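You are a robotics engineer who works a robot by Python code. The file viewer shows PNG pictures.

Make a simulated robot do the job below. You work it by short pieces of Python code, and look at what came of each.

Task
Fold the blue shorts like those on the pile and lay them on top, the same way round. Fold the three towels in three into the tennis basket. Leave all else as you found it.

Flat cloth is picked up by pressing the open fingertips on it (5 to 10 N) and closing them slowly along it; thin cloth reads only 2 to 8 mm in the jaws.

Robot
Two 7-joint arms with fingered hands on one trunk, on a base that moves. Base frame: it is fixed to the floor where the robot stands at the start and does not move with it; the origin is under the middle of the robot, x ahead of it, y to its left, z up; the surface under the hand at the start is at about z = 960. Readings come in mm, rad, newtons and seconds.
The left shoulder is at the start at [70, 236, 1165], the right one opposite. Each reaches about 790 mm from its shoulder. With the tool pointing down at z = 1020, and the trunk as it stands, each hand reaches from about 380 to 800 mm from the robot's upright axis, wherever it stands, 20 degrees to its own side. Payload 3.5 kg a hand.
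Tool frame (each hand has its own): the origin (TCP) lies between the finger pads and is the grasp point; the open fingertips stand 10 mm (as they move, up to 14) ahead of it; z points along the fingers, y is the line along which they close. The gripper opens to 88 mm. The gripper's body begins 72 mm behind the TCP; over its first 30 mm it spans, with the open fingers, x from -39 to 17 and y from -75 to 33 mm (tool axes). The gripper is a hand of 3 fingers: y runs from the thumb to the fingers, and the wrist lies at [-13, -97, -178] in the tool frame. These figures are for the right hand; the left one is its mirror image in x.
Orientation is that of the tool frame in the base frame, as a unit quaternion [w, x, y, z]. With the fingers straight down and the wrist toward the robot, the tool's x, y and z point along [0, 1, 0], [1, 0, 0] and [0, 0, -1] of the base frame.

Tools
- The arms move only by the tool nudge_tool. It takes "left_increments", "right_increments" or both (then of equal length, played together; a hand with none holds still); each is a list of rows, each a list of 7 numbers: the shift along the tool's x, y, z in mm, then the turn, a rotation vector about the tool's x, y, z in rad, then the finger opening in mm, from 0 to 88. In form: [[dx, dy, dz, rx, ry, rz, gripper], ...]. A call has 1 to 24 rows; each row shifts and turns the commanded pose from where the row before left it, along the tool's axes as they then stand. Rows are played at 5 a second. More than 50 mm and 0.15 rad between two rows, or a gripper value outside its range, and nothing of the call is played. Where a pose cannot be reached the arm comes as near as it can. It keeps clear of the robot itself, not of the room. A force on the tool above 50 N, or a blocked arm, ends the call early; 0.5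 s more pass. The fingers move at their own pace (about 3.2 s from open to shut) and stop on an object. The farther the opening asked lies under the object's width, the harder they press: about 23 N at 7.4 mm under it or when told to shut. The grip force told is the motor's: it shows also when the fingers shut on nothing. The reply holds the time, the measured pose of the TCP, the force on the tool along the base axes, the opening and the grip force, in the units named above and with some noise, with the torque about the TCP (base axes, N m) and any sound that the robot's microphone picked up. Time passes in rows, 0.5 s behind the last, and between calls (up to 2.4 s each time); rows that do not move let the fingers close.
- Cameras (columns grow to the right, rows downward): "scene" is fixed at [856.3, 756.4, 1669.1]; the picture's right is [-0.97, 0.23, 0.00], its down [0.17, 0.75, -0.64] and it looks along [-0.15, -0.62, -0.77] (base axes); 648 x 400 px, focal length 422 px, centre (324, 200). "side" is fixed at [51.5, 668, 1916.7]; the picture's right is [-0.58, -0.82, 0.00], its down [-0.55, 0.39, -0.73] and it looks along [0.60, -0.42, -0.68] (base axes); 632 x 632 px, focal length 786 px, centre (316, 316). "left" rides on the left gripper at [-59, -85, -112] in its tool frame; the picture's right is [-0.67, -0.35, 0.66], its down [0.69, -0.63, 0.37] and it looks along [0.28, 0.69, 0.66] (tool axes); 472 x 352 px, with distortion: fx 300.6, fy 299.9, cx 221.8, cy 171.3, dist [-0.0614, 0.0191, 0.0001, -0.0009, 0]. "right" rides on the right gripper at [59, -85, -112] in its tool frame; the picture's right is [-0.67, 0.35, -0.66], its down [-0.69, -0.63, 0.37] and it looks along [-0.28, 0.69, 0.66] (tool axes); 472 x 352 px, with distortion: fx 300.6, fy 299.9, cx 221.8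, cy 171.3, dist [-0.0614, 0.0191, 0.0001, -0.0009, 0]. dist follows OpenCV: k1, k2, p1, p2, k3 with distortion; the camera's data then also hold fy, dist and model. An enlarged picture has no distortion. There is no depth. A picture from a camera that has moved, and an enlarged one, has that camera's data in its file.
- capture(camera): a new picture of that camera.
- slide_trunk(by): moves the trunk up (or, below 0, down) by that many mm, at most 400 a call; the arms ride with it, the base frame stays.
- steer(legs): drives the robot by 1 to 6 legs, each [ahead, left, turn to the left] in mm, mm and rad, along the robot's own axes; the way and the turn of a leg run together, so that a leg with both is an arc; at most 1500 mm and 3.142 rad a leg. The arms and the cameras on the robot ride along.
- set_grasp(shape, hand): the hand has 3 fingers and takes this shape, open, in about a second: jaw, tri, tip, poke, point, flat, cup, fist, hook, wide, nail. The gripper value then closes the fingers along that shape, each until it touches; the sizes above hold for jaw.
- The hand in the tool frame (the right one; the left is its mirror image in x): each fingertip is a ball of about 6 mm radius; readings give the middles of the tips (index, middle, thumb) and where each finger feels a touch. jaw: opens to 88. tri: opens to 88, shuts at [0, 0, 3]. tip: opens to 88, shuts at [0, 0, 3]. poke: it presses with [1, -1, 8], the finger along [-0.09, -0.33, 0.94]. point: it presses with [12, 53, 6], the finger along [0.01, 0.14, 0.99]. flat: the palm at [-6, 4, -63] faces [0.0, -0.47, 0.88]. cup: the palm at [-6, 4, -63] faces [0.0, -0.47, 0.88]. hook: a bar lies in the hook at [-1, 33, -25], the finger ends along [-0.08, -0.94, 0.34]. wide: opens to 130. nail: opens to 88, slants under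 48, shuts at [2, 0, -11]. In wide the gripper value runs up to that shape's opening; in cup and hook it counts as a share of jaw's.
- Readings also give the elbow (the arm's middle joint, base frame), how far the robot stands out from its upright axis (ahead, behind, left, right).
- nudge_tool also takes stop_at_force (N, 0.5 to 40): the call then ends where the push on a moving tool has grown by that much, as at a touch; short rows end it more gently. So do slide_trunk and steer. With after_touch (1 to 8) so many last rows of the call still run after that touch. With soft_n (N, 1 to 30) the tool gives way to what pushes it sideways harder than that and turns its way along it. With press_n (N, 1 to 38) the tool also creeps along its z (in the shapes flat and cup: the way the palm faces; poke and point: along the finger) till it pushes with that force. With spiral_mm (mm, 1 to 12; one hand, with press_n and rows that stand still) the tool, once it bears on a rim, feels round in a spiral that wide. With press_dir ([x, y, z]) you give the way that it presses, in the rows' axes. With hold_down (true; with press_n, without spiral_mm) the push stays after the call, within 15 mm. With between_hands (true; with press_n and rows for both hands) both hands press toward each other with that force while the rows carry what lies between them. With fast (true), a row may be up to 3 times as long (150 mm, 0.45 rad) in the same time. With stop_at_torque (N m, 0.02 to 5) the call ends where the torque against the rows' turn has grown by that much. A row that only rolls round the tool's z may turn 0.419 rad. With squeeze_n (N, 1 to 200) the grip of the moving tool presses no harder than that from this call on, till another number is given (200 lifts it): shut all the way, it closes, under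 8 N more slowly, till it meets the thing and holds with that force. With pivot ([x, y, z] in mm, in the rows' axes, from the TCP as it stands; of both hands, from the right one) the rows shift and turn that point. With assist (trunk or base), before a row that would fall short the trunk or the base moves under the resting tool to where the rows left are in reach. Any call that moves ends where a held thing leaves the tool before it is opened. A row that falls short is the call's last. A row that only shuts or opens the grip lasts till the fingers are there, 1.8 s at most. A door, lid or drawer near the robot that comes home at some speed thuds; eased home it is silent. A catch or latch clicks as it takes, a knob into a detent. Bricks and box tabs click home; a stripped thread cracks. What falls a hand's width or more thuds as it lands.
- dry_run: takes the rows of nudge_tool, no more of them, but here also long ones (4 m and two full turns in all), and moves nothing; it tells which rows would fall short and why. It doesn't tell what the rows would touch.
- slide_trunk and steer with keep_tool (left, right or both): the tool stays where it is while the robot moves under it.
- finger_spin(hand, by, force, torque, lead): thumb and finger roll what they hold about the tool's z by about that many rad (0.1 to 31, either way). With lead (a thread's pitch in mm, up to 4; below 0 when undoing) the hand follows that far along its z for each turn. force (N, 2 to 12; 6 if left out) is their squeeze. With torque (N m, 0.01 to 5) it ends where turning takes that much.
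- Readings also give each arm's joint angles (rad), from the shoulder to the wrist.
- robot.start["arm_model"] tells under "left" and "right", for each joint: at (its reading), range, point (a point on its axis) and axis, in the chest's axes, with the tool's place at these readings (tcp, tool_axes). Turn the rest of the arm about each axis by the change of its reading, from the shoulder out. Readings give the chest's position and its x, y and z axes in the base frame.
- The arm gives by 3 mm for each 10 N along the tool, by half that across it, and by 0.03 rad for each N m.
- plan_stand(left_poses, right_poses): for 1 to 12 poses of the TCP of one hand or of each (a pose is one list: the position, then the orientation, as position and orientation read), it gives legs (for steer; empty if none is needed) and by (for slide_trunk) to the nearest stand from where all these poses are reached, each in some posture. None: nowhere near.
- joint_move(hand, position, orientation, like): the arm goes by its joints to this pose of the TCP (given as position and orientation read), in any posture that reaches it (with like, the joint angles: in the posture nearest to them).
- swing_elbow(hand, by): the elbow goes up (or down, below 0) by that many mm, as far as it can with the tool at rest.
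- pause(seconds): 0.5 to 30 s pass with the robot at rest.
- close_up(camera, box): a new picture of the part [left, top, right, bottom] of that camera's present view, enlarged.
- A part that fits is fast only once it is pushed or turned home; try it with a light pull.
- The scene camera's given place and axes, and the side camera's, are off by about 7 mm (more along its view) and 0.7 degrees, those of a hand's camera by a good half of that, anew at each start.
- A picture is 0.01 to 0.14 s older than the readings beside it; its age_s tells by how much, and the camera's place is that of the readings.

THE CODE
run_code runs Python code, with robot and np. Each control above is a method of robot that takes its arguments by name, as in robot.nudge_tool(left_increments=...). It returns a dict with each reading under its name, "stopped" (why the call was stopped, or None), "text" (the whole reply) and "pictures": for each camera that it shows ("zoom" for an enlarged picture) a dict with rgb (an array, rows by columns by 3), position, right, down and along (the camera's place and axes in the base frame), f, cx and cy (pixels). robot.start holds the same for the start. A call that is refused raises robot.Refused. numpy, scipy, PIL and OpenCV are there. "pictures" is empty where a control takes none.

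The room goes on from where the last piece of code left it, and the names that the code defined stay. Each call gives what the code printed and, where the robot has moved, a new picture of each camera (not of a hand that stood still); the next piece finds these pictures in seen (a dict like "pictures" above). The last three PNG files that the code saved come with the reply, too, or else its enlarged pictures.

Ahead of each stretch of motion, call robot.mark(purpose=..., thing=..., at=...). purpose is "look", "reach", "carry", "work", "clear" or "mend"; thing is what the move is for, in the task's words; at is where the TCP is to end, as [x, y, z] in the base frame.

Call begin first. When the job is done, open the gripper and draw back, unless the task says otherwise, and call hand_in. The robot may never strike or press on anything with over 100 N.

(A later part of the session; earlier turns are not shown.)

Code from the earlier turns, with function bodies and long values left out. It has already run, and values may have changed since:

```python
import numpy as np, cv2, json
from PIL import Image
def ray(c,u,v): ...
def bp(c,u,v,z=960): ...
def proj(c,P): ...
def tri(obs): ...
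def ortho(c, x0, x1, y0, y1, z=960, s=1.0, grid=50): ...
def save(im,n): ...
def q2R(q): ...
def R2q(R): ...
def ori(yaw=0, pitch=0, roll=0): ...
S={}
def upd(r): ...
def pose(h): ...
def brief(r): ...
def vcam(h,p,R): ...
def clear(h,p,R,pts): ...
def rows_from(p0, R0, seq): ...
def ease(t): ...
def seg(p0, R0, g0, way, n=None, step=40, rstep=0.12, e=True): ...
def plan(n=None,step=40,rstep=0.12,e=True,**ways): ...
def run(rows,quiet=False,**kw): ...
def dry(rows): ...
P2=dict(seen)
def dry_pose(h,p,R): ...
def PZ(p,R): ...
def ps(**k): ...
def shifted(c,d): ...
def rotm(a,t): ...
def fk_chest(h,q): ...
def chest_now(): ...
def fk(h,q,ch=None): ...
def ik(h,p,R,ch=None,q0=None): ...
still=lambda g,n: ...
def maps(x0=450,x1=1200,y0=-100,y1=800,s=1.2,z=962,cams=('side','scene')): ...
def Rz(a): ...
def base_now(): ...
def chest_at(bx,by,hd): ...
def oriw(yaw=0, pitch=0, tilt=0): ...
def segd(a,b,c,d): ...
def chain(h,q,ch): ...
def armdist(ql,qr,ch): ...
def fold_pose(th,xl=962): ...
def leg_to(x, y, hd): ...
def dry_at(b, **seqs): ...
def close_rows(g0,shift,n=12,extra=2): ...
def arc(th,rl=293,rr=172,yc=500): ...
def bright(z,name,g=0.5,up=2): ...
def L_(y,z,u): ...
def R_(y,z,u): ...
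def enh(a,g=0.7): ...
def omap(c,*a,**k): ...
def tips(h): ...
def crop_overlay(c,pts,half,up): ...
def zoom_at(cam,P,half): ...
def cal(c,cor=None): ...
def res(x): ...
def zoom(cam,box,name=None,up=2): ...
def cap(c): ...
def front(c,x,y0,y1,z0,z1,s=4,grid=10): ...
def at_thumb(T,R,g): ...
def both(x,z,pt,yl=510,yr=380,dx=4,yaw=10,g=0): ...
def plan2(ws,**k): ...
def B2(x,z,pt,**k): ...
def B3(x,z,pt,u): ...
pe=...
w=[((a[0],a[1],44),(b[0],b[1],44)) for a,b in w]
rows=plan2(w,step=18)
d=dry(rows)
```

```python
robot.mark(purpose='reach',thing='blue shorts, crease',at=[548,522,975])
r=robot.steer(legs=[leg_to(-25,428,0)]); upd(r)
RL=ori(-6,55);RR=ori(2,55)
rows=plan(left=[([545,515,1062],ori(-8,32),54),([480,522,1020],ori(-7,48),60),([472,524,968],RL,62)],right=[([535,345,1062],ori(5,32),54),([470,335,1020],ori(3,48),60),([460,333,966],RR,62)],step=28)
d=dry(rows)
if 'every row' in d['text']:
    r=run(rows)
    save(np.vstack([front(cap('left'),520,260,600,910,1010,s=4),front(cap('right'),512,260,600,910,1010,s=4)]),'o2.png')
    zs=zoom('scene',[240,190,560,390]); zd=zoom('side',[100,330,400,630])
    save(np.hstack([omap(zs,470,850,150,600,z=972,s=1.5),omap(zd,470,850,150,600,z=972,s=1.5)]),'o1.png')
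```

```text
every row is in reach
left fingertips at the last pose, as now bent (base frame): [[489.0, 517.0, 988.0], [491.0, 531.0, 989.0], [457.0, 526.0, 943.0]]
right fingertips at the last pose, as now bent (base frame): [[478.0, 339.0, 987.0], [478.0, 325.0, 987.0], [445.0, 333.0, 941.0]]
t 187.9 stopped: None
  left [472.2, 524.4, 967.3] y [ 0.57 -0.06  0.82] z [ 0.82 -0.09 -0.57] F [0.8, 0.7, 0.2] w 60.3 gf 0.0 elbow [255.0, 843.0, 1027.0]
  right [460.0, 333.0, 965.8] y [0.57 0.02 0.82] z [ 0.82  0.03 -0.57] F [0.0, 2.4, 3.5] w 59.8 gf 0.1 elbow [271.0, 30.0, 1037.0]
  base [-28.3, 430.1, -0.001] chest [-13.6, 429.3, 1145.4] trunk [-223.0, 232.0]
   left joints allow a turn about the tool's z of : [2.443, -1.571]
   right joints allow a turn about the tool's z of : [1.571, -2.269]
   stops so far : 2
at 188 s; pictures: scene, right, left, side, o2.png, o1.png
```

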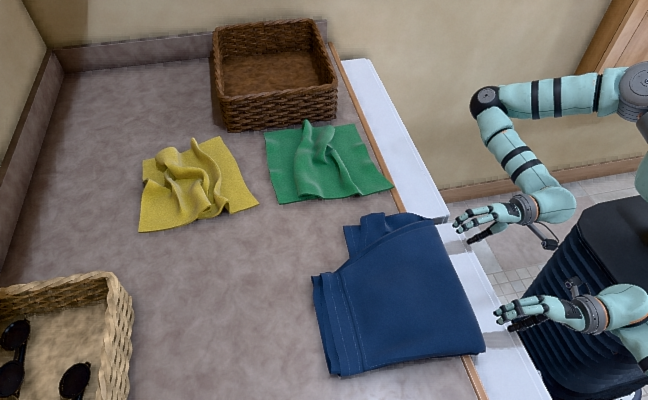

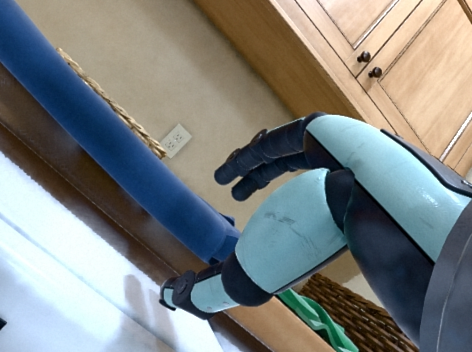

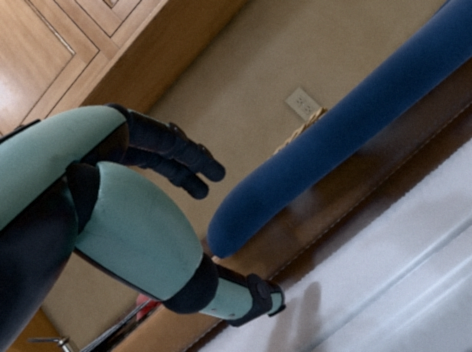

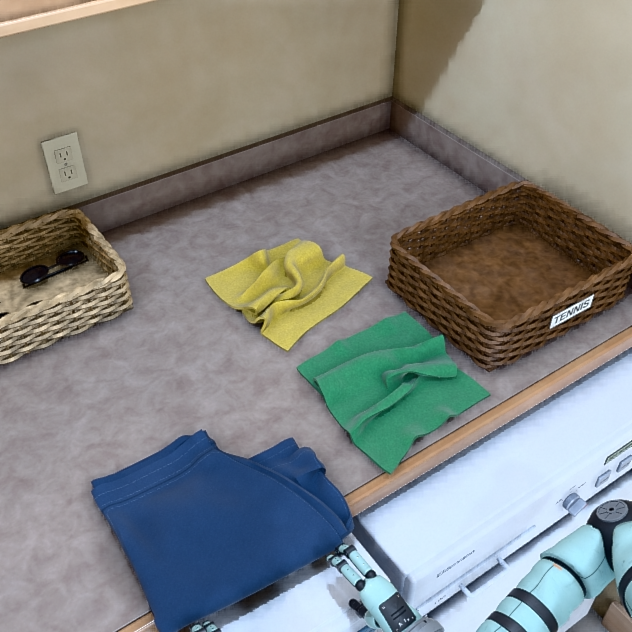

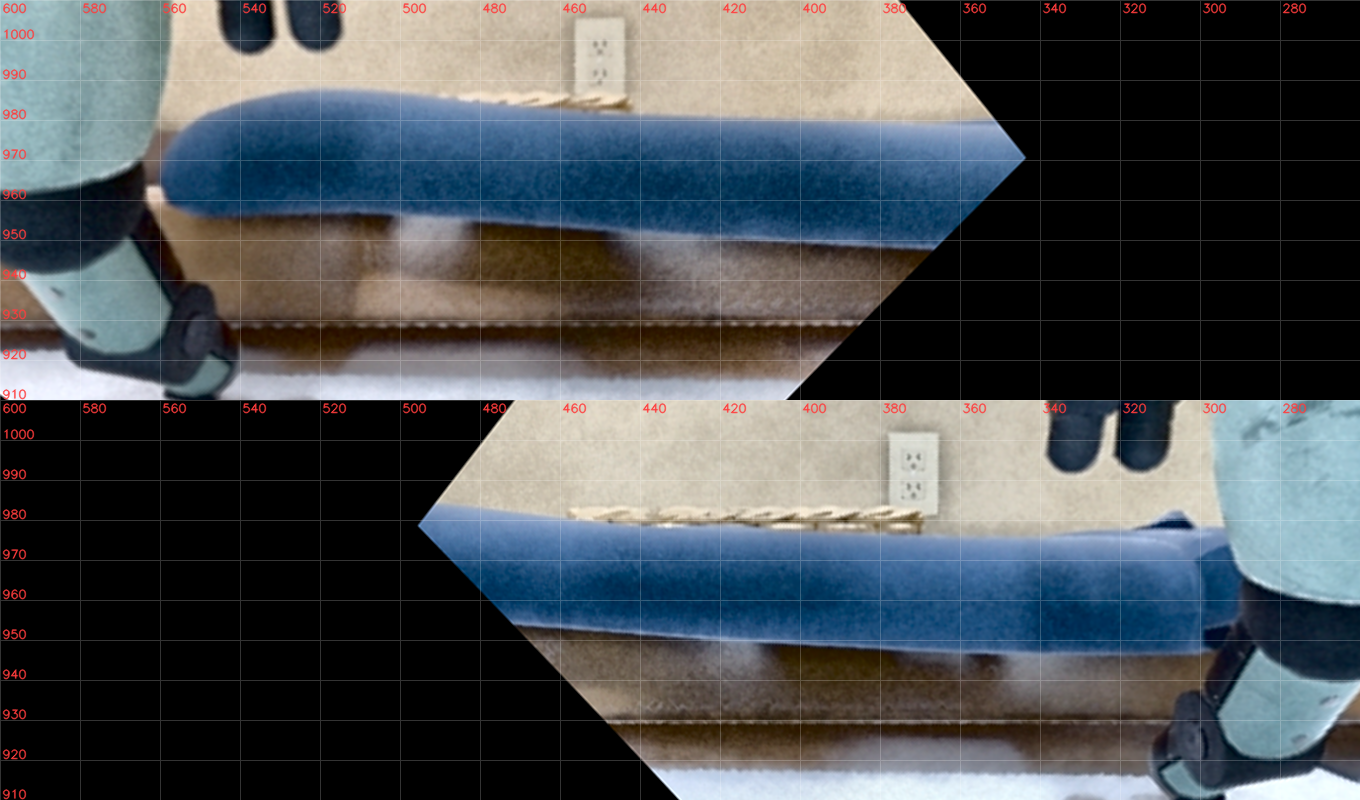

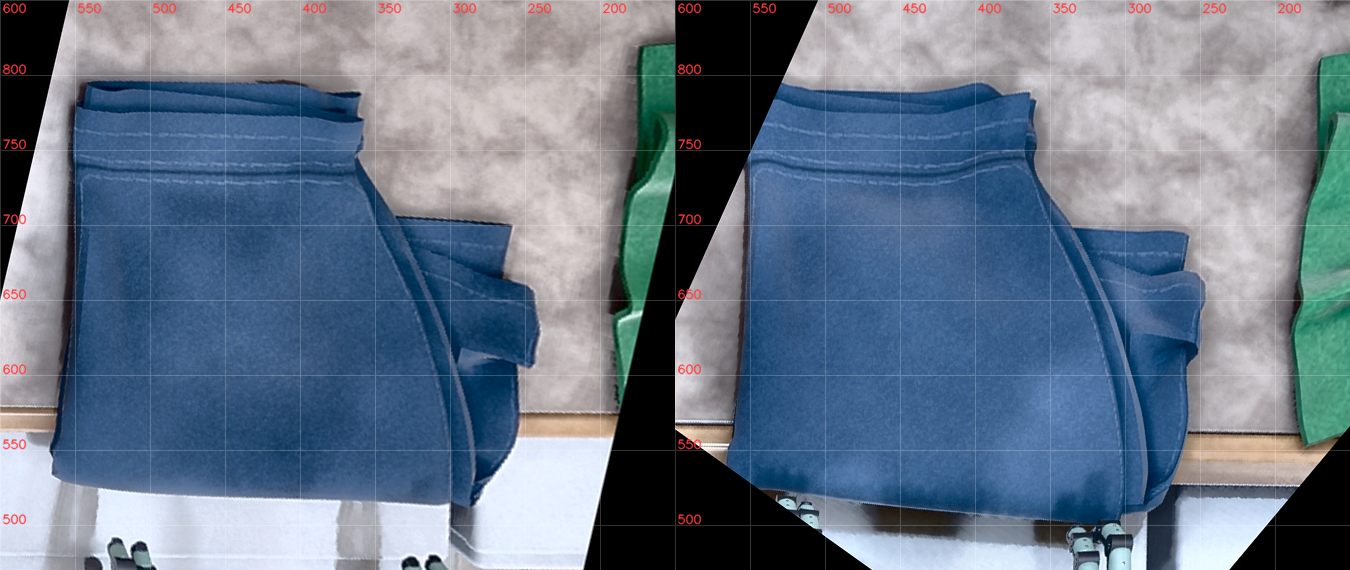

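```python
RL=ori(-6,58);RR=ori(-1,58)
Lw=[at_thumb([505,523,934],RL,60),at_thumb([537,522,940],RL,58),at_thumb([542,521,965],RL,52),at_thumb([557,520,968],RL,46)]
Rw=[at_thumb([495,333,928],RR,60),at_thumb([532,332,934],RR,58),at_thumb([540,331,958],RR,52),at_thumb([544,331,966],RR,46)]
sl=seg(*pose('left'),62,Lw,n=11); sr=seg(*pose('right'),62,Rw,n=11)
gs=[41,36,31,26,21,16,11,0,0,0]
sl+=[at_thumb([557,520,968+min(i,7)*1.0],RL,max(g,9))[:2]+(g,) for i,g in enumerate(gs,1)]
sr+=[at_thumb([544,331,966+min(i,7)*1.2],RR,max(g,9))[:2]+(g,) for i,g in enumerate(gs,1)]
rows={'left_increments':rows_from(*pose('left'),sl),'right_increments':rows_from(*pose('right'),sr)}
d=dry(rows)
if 'every row' in d['text']:
    r=run(rows); print(S['left_fingertips'],S['right_fingertips'])
    zs=zoom('scene',[240,190,560,390]); zd=zoom('side',[100,330,400,630])
    save(np.hstack([omap(zs,470,850,150,600,z=972,s=1.5),omap(zd,470,850,150,600,z=972,s=1.5)]),'o1.png')
```

```text
every row is in reach
left fingertips at the last pose, as now bent (base frame): [[582.0, 512.0, 1015.0], [583.0, 526.0, 1014.0], [543.0, 521.0, 953.0]]
right fingertips at the last pose, as now bent (base frame): [[569.0, 336.0, 1013.0], [570.0, 320.0, 1014.0], [530.0, 331.0, 952.0]]
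t 192.5 stopped: None
  left [560.9, 519.3, 985.0] y [ 0.53 -0.05  0.84] z [ 0.84 -0.09 -0.54] F [1.4, 1.8, -0.5] w 0.0 gf 16.4 elbow [283.0, 824.0, 1057.0]
  right [548.2, 330.7, 985.0] y [ 0.53 -0.02  0.85] z [ 0.85 -0.02 -0.53] F [1.6, 0.9, 3.4] w 0.0 gf 16.1 elbow [295.0, 47.0, 1068.0]
  base [-28.3, 430.1, -0.001] chest [-13.0, 429.1, 1145.0] trunk [-223.0, 232.0]
   left_mean force : [1.33, 1.92, -0.58]
   right_mean force : [1.54, 1.06, 3.45]
   left joints allow a turn about the tool's z of : [4.014, -1.745]
   right joints allow a turn about the tool's z of : [1.571, -3.84]
   stops so far : 2
[[-6.6, 4.2, 4.5], [8.7, 2.3, 5.6], [-0.3, -13.8, 3.4]] [[6.1, 3.9, 4.1], [-9.5, 4.2, 5.0], [1.3, -14.0, 4.3]]
at 193 s; pictures: scene, right, left, side, o1.png
```

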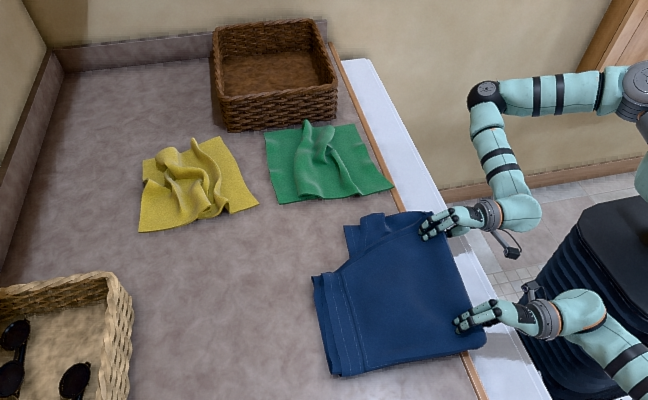

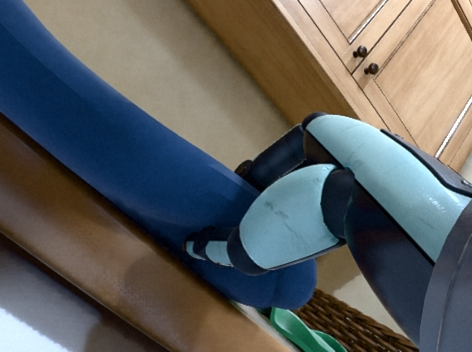

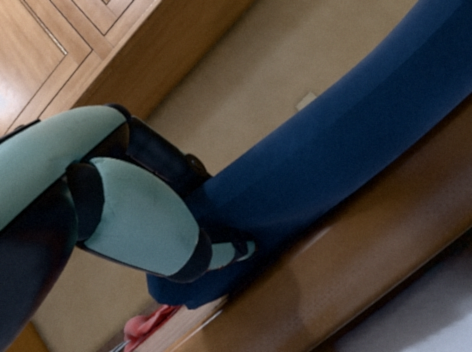

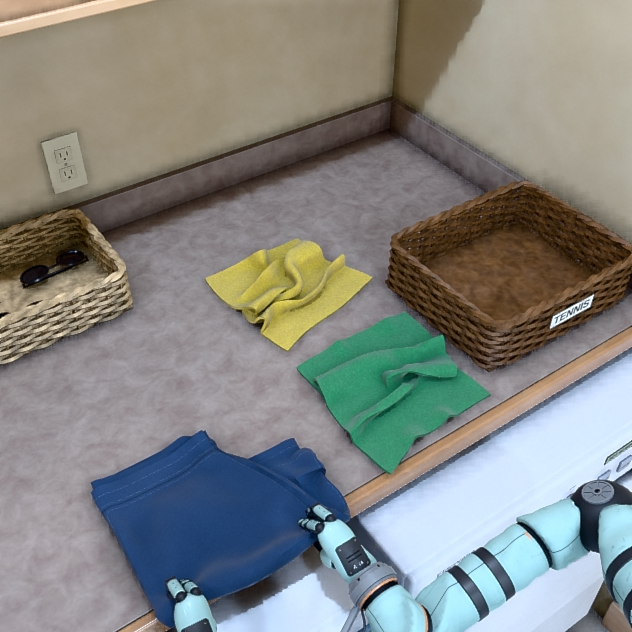

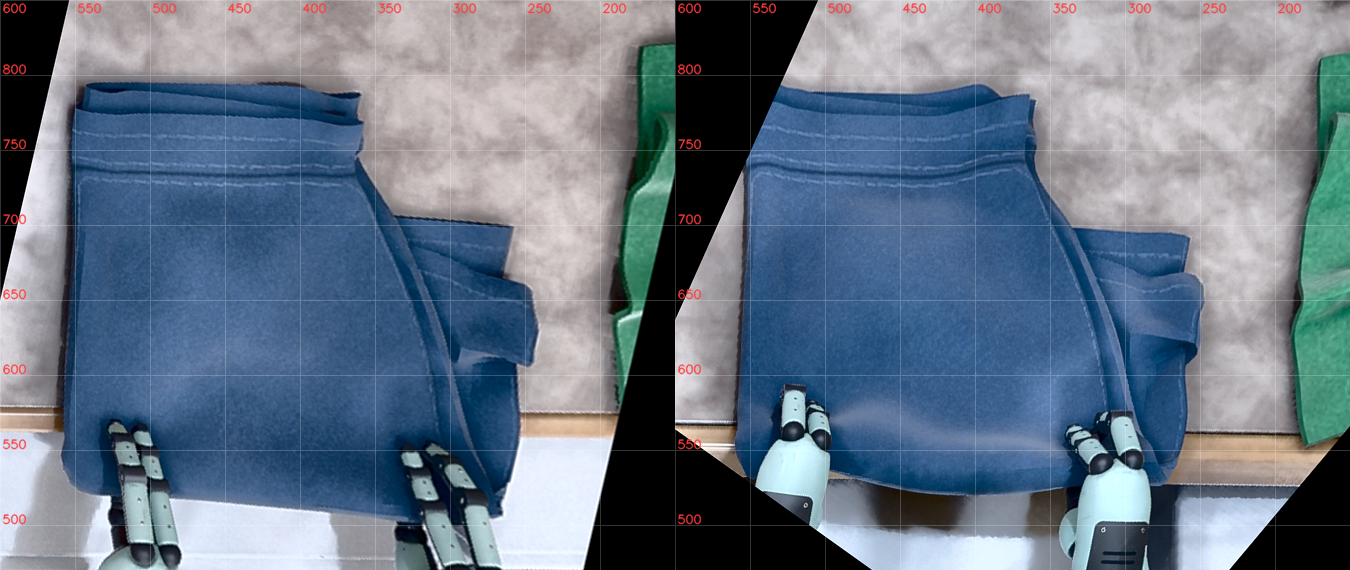

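```python
def C(x,z,pt,dx=0,y0=519,g=0): return ([x+dx,y0,z],ori(-3,pt),g),([x-dx,y0-188.5,z],ori(3,pt),g)
rows=plan2([C(566,1045,50,5),C(598,1145,34,3),C(640,1240,22,1),C(665,1282,18)],step=28)
d=dry(rows)
if 'every row' in d['text']:
    robot.mark(purpose='carry',thing='blue shorts, onto the pile',at=[625,1058,1012])
    r=run(rows)
    zs=zoom('scene',[240,150,560,400]); bright(zs,'z1.png',0.7); zd=zoom('side',[60,280,400,620]); bright(zd,'z2.png',0.8)
```

```text
every row is in reach
left fingertips at the last pose, as now bent (base frame): [[669.0, 513.0, 1280.0], [668.0, 527.0, 1279.0], [654.0, 519.0, 1276.0]]
right fingertips at the last pose, as now bent (base frame): [[669.0, 337.0, 1279.0], [671.0, 322.0, 1278.0], [655.0, 331.0, 1275.0]]
t 197.3 stopped: None
  left [663.8, 518.5, 1282.3] y [ 0.95 -0.05  0.31] z [ 0.31 -0.02 -0.95] F [0.1, 0.7, -2.2] w 0.0 gf 23.3 elbow [322.0, 698.0, 1277.0]
  right [664.9, 331.8, 1281.9] y [0.95 0.05 0.31] z [ 0.31  0.01 -0.95] F [-1.6, -0.1, -0.8] w 0.0 gf 22.8 elbow [314.0, 150.0, 1293.0]
  base [-28.3, 430.1, -0.001] chest [-12.0, 429.1, 1145.4] trunk [-223.0, 232.0]
   left joints allow a turn about the tool's z of : [0.873, -0.698]
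   right joints allow a turn about the tool's z of : [0.873, -0.873]
   stops so far : 2
at 198 s; pictures: scene, right, left, side, z1.png, z2.png
```

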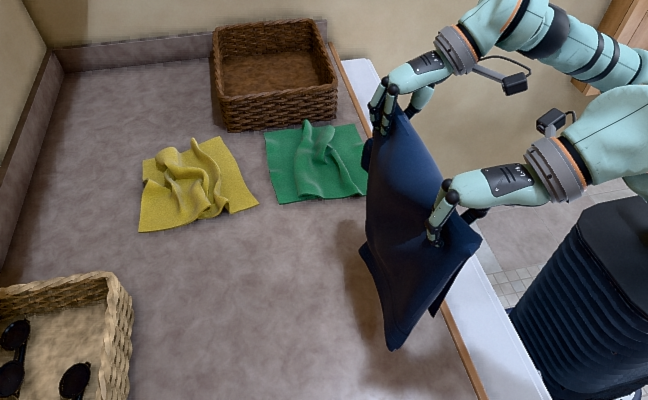

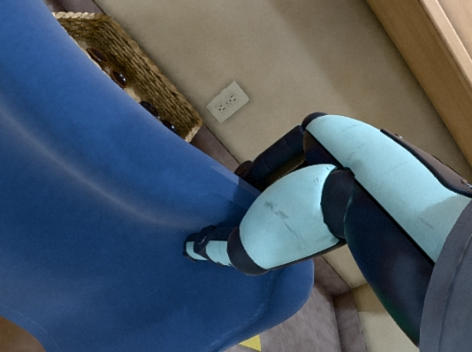

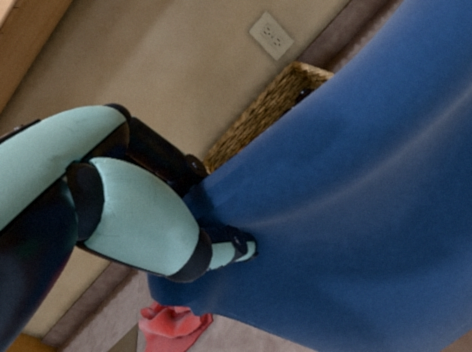

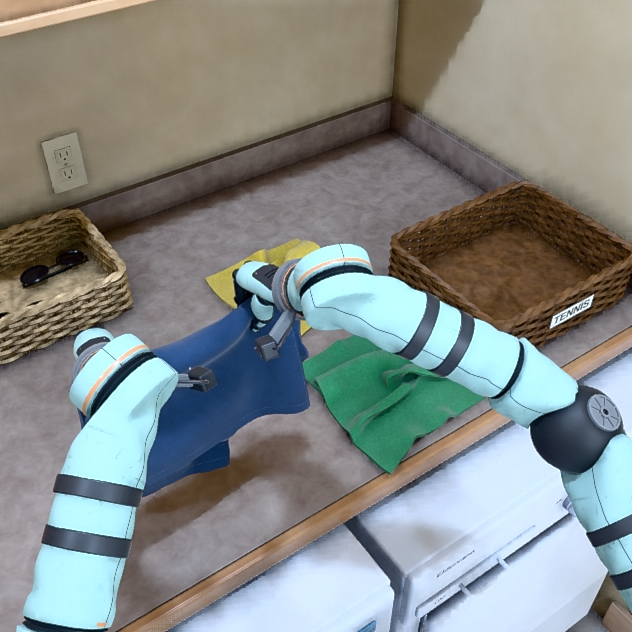

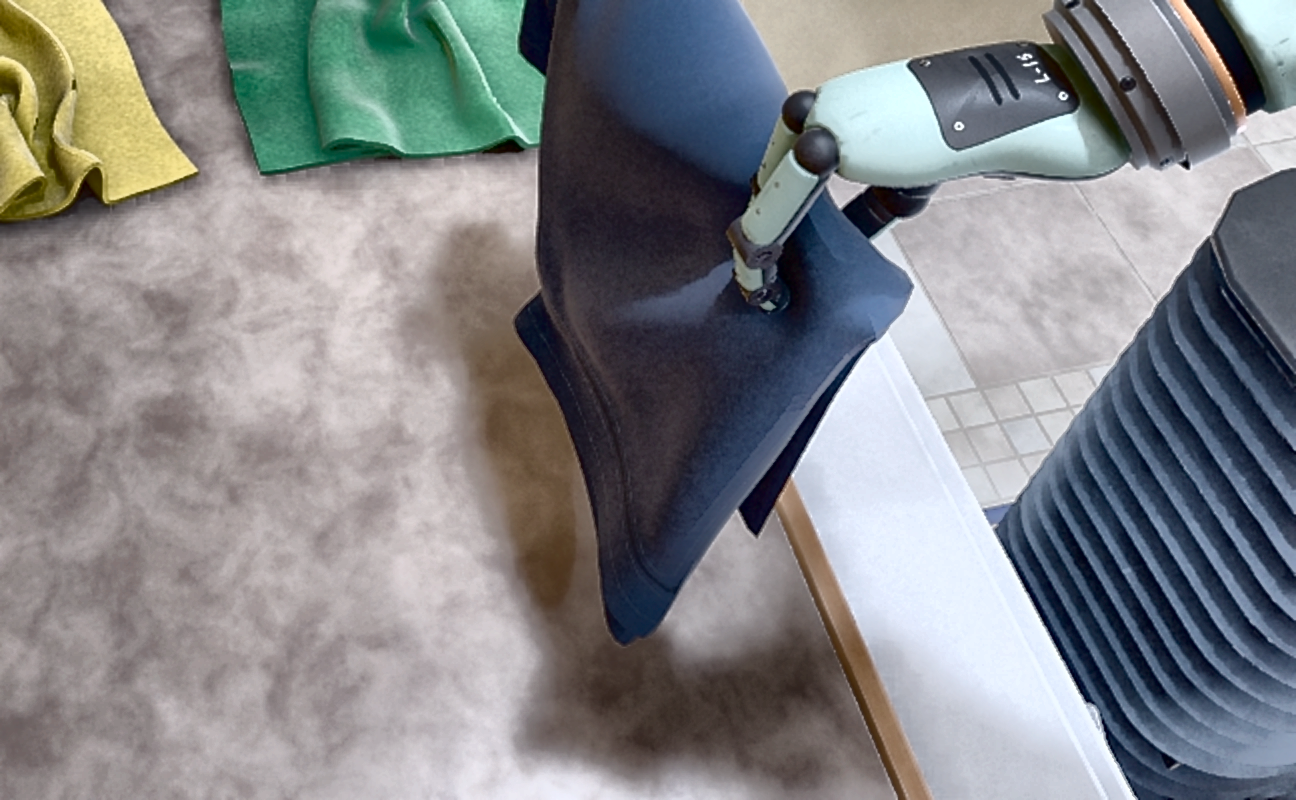

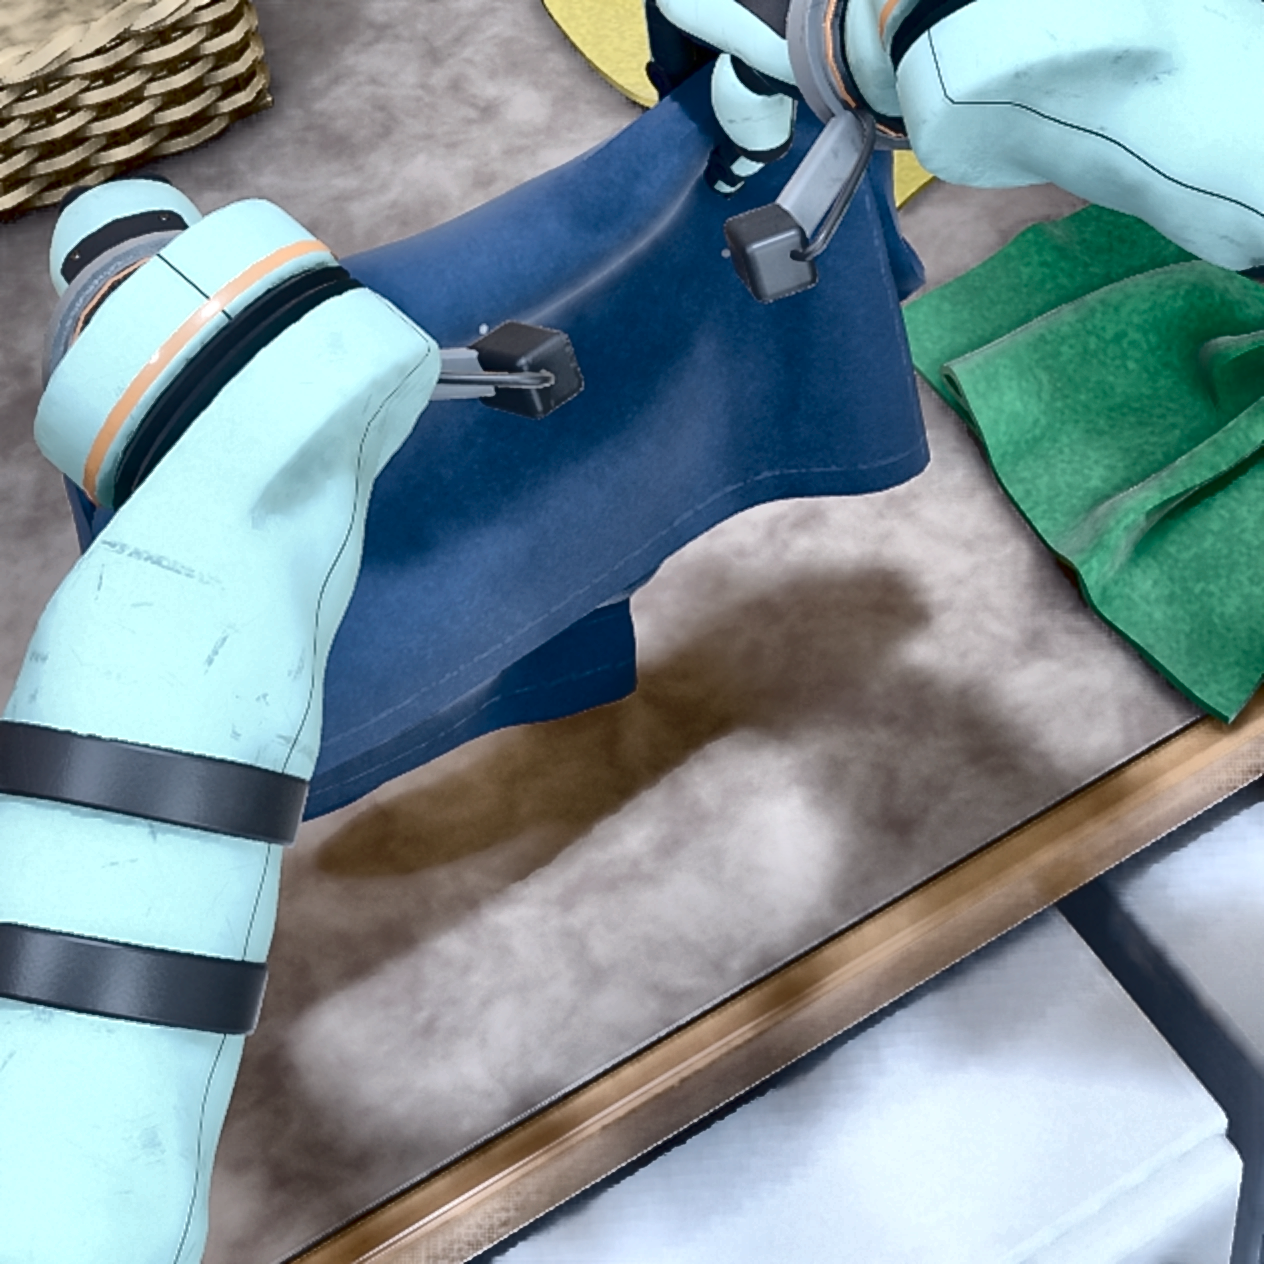

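```python
print(pose('left')[0], pose('right')[0], base_now())
print({k:v for k,v in S.items() if k not in ('text','pictures')})
c1=cap('scene'); c2=cap('side')
bright(c1,'a.png'); bright(c2,'b.png')
```

```text
[ 663.8  518.5 1282.3] [ 664.9  331.8 1281.9] (array([-28.3, 430.1,   0. ]), np.float64(-0.057295779513082325))
{'stopped': None, 't': 197.3, 'left_position': [663.8, 518.5, 1282.3], 'left_orientation': [0.115, 0.715, 0.681, 0.108], 'left_wrist_force': [0.1, 0.7, -2.2], 'left_moment': [-0.04, 0.07, -0.21], 'left_grip_width': 0.0, 'left_grip_force': 23.3, 'left_shape': 'jaw', 'left_fingertips': [[-6.4, 4.2, 3.2], [9.5, 3.9, 4.7], [0.3, -10.9, 3.6]], 'left_joint angles': [1.988, 0.644, -0.946, 0.955, 1.484, -1.611, 1.143], 'left_elbow': [322.0, 698.0, 1277.0], 'right_position': [664.9, 331.8, 1281.9], 'right_orientation': [0.109, 0.679, 0.717, 0.112], 'right_wrist_force': [-1.6, -0.1, -0.8], 'right_moment': [0.03, -0.09, -0.18], 'right_grip_width': 0.0, 'right_grip_force': 22.8, 'right_shape': 'jaw', 'right_fingertips': [[5.4, 3.6, 4.0], [-10.9, 4.0, 3.9], [0.2, -12.1, 3.9]], 'right_joint angles': [2.047, 0.702, -1.115, 0.962, 1.59, -1.518, 1.126], 'right_elbow': [314.0, 150.0, 1293.0], 'trunk travel left (down, up)': [-223.0, 232.0], 'robot x, y, heading': [-28.3, 430.1, -0.001], 'stands out': [720.0, 260.0, 340.0, 350.0], 'chest position': [-12.0, 429.1, 1145.4], 'chest axes': [[0.9891, 0.0008, -0.1472], [-0.0008, 1.0, 0.0001], [0.1472, 0.0001, 0.9891]], 'arm_model': {'left': {'at': [1.30586, 1.58266, -0.5784, 2.09876, 2.07345, -1.83853, 1.4652], 'range': [[-1.15192, 2.96706], [-0.40143, 2.56563], [-2.56563, 2.56563], [0.03491, 2.51327], [-2.86234, 2.86234], [-2.86234, 2.86234], [-3.00197, 3.00197]], 'point': [[36.4, 172.2, 1.0], [55.6, 235.3, 15.1], [80.3, 320.0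, 34.4], [158.8, 507.7, 96.7], [220.7, 455.4, 148.1], [315.4, 305.3, 227.4], [354.1, 305.3, 188.3]], 'axis': [[0.001, -0.9551, -0.2961], [0.2591, -0.2858, 0.9226], [-0.2735, -0.9378, -0.2137], [0.634, -0.0087, -0.7733], [-0.487, 0.7722, -0.4081], [-0.9639, -0.0922, -0.2498], [-0.7031, -0.0006, 0.7111]], 'slides': [False, False, False, False, False, False, False], 'tcp': [435.2, 292.7, 64.1], 'tool_axes': [[-0.001, 1.0, -0.0002], [0.991, 0.001, 0.1336], [0.1336, -0.0001, -0.991]]}, 'right': {'at': [1.98426, 1.1116, -1.42262, 1.86715, -2.22756, 1.59331, -2.36928], 'range': [[-1.15192, 2.96706], [-0.40143, 2.56563], [-2.56563, 2.56563], [0.03491, 2.51327], [-2.86234, 2.86234], [-2.86234, 2.86234], [-3.00197, 3.00197]], 'point': [[36.4, -173.8, 0.8], [54.6, -232.9, 27.4], [111.4, -288.2, 70.8], [261.2, -394.7, 177.9], [319.1, -320.8, 198.1], [394.3, -142.0, 209.1], [433.1, -141.9, 170.1]], 'axis': [[-0.0008, -0.9555, 0.2949], [0.4044, -0.27, -0.8738], [0.629, -0.6115, 0.4801], [-0.498, 0.1572, 0.8528], [0.3872, 0.9203, 0.0565], [-0.0751, 0.6229, -0.7787], [0.7045, 0.0007, -0.7097]], 'slides': [False, False, False, False, False, False, False], 'tcp': [514.5, -129.0, 46.1], 'tool_axes': [[0.0023, 1.0, 0.0032], [0.9908, -0.0027, 0.1355], [0.1355, 0.0029, -0.9908]]}}, "left joints allow a turn about the tool's z of": [0.873, -0.698], "right joints allow a turn about the tool's z of": [0.873, -0.873], 'left_mean force': [1.33, 1.92, -0.58], 'right_mean force': [1.54, 1.06, 3.45], 'stops so far': 2, 'stopped in leg 1': 'the robot was blocked (base on something outside, ahead, 0.24 m up); the commanded pose is now the measured one', 'the left forearm leant on something, up to 28 N': '', 'stopped in row 9 (left hand)': 'the arm was blocked (forearm on something outside); the commanded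 pose is now the measured one', 'stopped in row 5 (right hand)': "the force on the tool changed by as much as was asked; the commanded pose now lies on the row's line, as far along as the tool got"}
at 201 s; pictures: a.png, b.png
```

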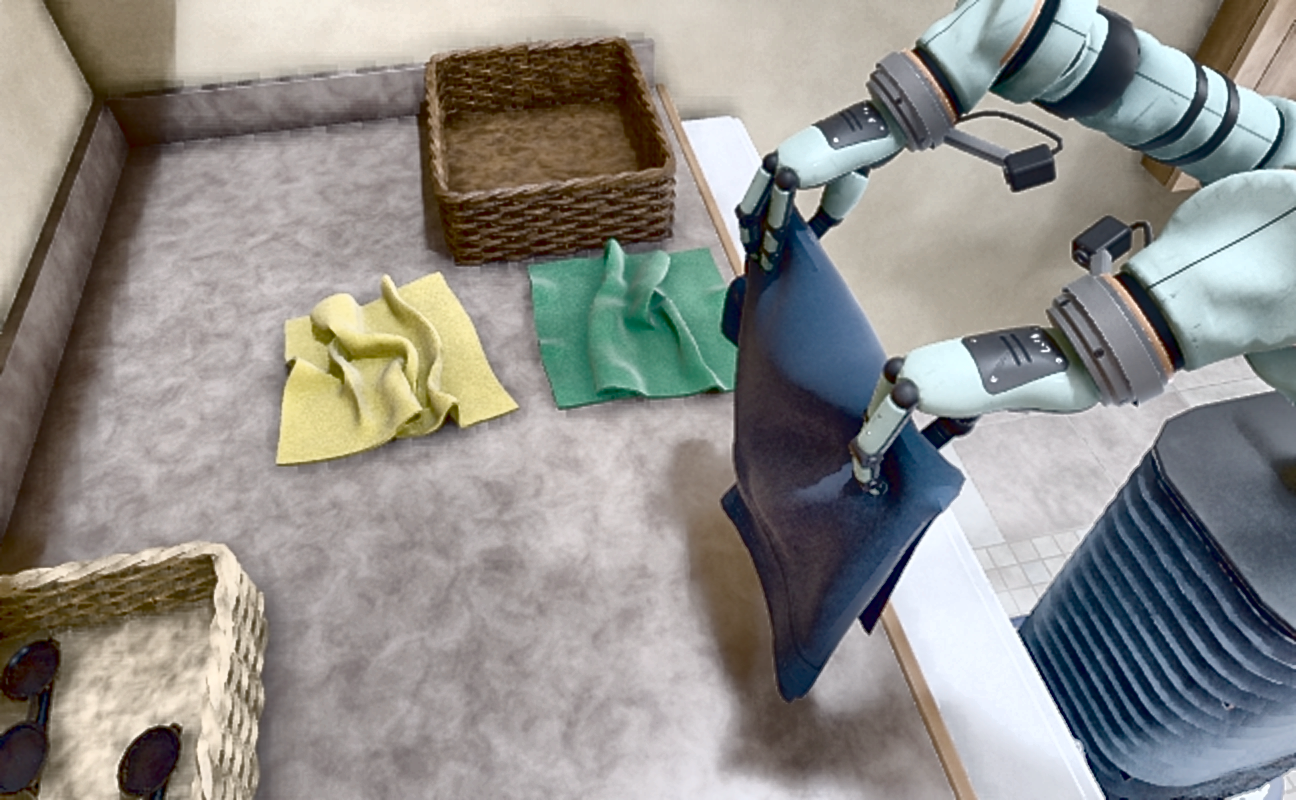

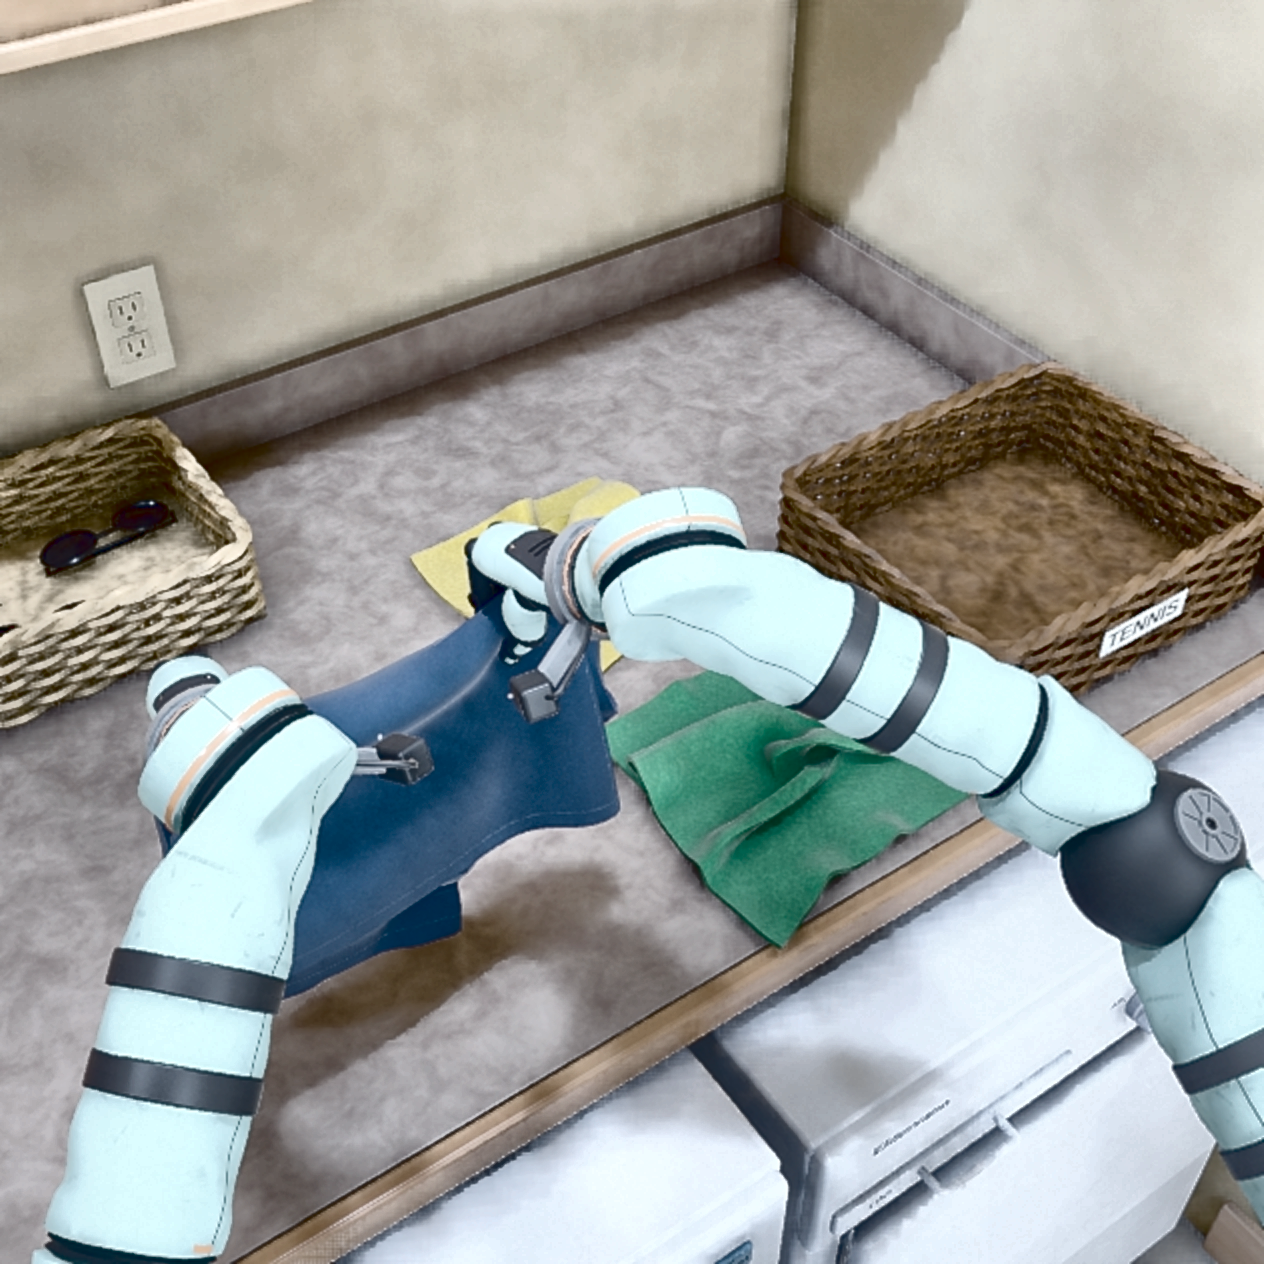

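```python
Y0=1058
path=[C(830,1282,18,y0=Y0),C(890,1235,22,y0=Y0),C(805,1160,28,y0=Y0),C(720,1085,40,y0=Y0),C(660,1030,52,y0=Y0),C(625,1012,55,y0=Y0)]
for b in [(135,968,0),(110,968,0)]:
    print(dry_at(b,left=[(w[0][0],w[0][1]) for w in path],right=[(w[1][0],w[1][1]) for w in path]))
import os; print([f for f in os.listdir('.') ][:80])
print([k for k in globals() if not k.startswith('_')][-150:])
l=cap('left'); r=cap('right'); bright(l,'a.png'); bright(r,'b.png')
```

```text
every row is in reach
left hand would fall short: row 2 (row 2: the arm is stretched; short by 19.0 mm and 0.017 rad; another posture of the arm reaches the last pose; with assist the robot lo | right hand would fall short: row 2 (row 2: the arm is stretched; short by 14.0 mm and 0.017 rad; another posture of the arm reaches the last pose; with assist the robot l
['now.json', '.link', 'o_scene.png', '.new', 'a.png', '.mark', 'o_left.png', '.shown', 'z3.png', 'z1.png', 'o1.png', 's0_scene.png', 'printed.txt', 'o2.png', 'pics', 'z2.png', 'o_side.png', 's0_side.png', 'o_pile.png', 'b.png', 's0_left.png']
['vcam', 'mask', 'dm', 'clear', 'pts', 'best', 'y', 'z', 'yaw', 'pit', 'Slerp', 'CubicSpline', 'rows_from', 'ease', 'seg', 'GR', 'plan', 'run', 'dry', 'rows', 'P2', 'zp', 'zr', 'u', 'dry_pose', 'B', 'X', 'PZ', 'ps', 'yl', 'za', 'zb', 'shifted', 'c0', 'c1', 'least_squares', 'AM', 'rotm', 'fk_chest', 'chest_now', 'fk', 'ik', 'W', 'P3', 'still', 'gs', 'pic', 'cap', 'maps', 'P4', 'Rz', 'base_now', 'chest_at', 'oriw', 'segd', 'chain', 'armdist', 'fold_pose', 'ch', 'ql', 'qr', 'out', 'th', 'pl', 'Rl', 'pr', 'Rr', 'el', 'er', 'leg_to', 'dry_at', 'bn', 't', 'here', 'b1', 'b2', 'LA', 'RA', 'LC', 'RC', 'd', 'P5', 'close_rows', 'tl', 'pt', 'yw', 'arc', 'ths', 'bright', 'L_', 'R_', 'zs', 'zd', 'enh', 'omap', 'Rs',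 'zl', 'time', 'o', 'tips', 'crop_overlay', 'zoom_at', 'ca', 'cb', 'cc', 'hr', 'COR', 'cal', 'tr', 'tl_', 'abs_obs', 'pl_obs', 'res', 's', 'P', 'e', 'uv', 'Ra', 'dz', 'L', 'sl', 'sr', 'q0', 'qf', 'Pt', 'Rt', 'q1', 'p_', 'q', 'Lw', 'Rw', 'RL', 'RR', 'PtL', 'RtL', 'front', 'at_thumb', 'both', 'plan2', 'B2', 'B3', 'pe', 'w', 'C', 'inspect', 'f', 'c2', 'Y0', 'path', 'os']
at 202 s; pictures: scene, side, a.png, b.png
```

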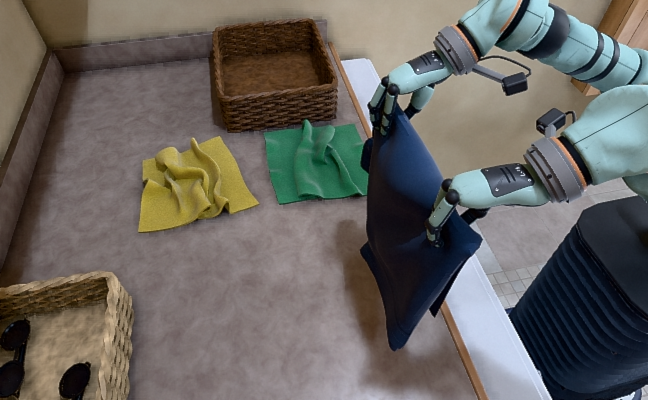

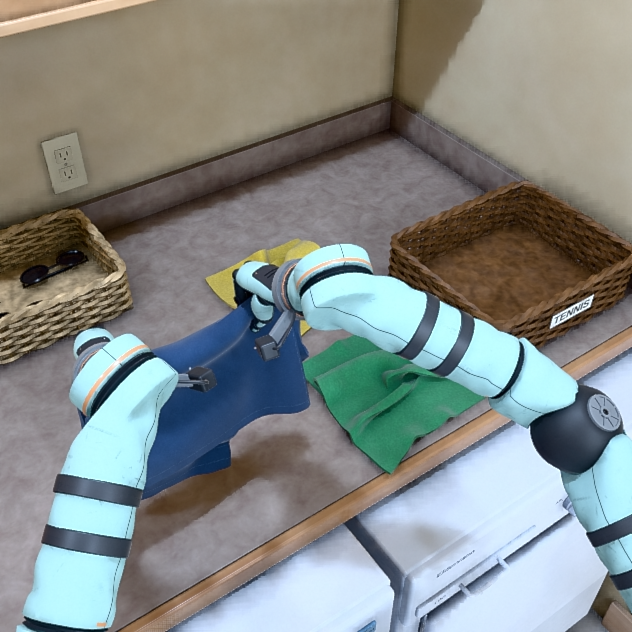

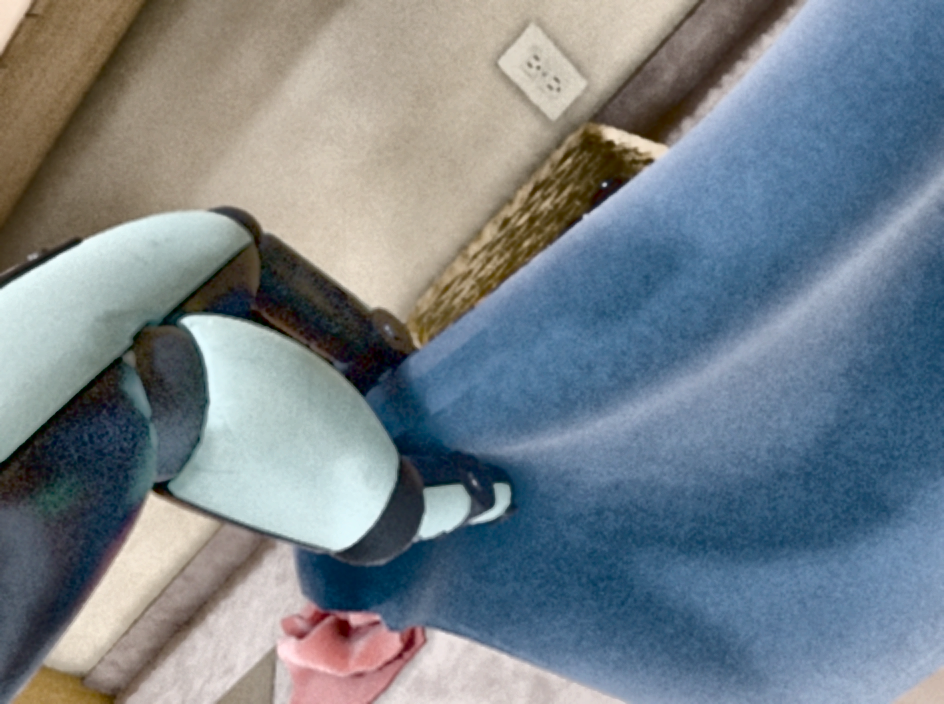

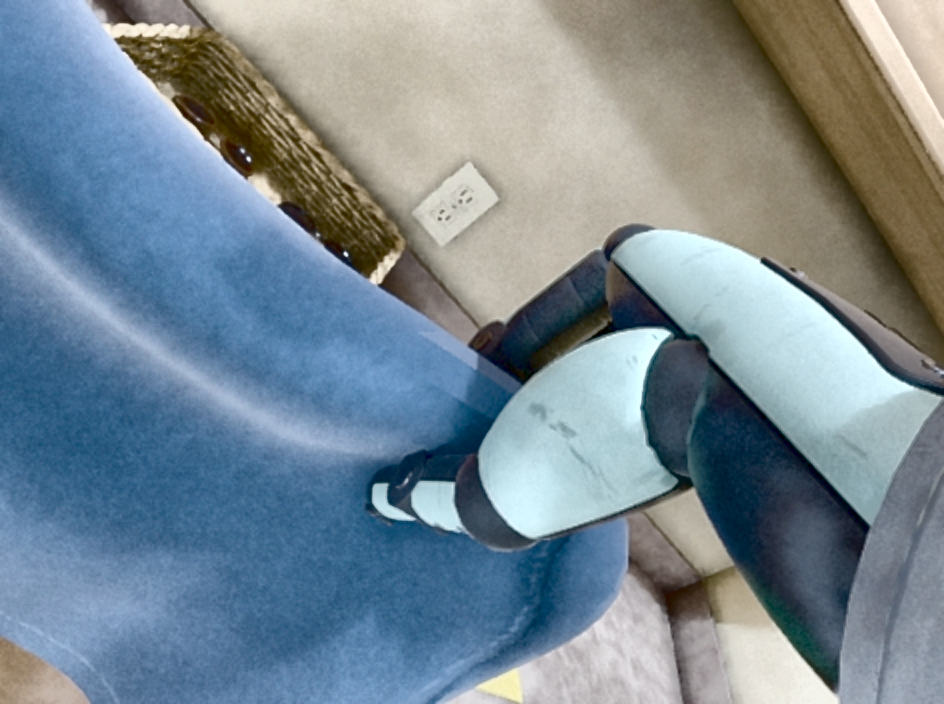

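```python
im=np.array(Image.open('o_pile.png')); print(im.shape); save(im,'a.png')
print(os.getcwd(), sorted(os.listdir('pics'))[:10], len(os.listdir('pics')))
print({k:(v['position'],v['f']) for k,v in P2.items()})
bright(P2['left'],'b.png',g=0.8)
```

```text
(836, 968, 3)
/workdir/runs/start0 ['000_left.json', '000_left.png', '000_right.json', '000_right.png', '000_scene.json', '000_scene.png', '000_side.json', '000_side.png', '001_left.json', '001_left.png'] 640
{'scene': (array([ 856.3,  756.4, 1669.1]), 422.3), 'right': (array([ 528.6,  430.4, 1244.5]), 300.6), 'left': (array([ 564.8,  788.9, 1364.2]), 300.6), 'side': (array([  51.5,  668. , 1916.7]), 785.9)}
at 202 s; pictures: a.png, b.png
```

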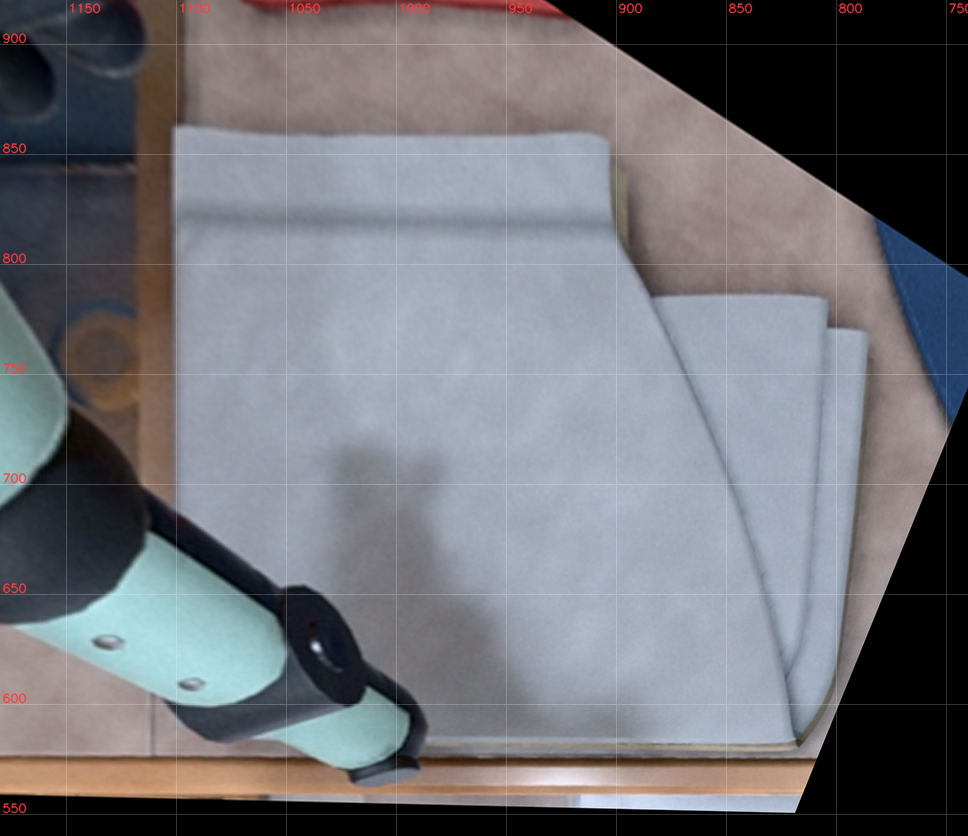

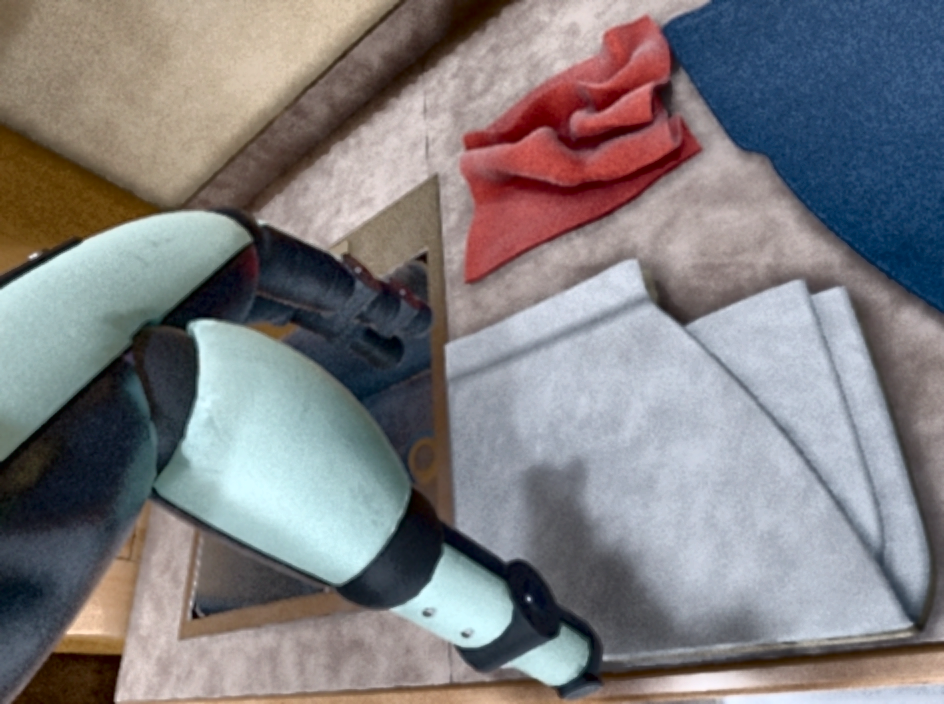

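```python
robot.mark(purpose='carry',thing='blue shorts, onto the pile',at=[827,1057,1282])
r=robot.steer(legs=[leg_to(135,968,0)]); upd(r); brief(r); print(base_now())
l=cap('left'); rr=cap('right'); bright(l,'a.png'); bright(rr,'b.png')
```

```text
t 205.6 stopped: None
  left [828.5, 1056.8, 1281.8] y [ 0.95 -0.05  0.31] z [ 0.31 -0.02 -0.95] F [0.4, 0.3, -0.8] w 0.0 gf 22.6 elbow [486.0, 1235.0, 1277.0]
  right [829.2, 870.1, 1281.0] y [0.95 0.05 0.31] z [ 0.31  0.01 -0.95] F [-0.2, -0.4, 0.7] w 0.0 gf 23.3 elbow [478.0, 688.0, 1293.0]
  base [132.1, 967.3, 0.002] chest [152.1, 967.8, 1145.4] trunk [-223.0, 232.0]
   stops so far : 2
(array([132.1, 967.3,   0. ]), np.float64(0.11459155902616465))
at 206 s; pictures: scene, right, left, side, a.png, b.png
```

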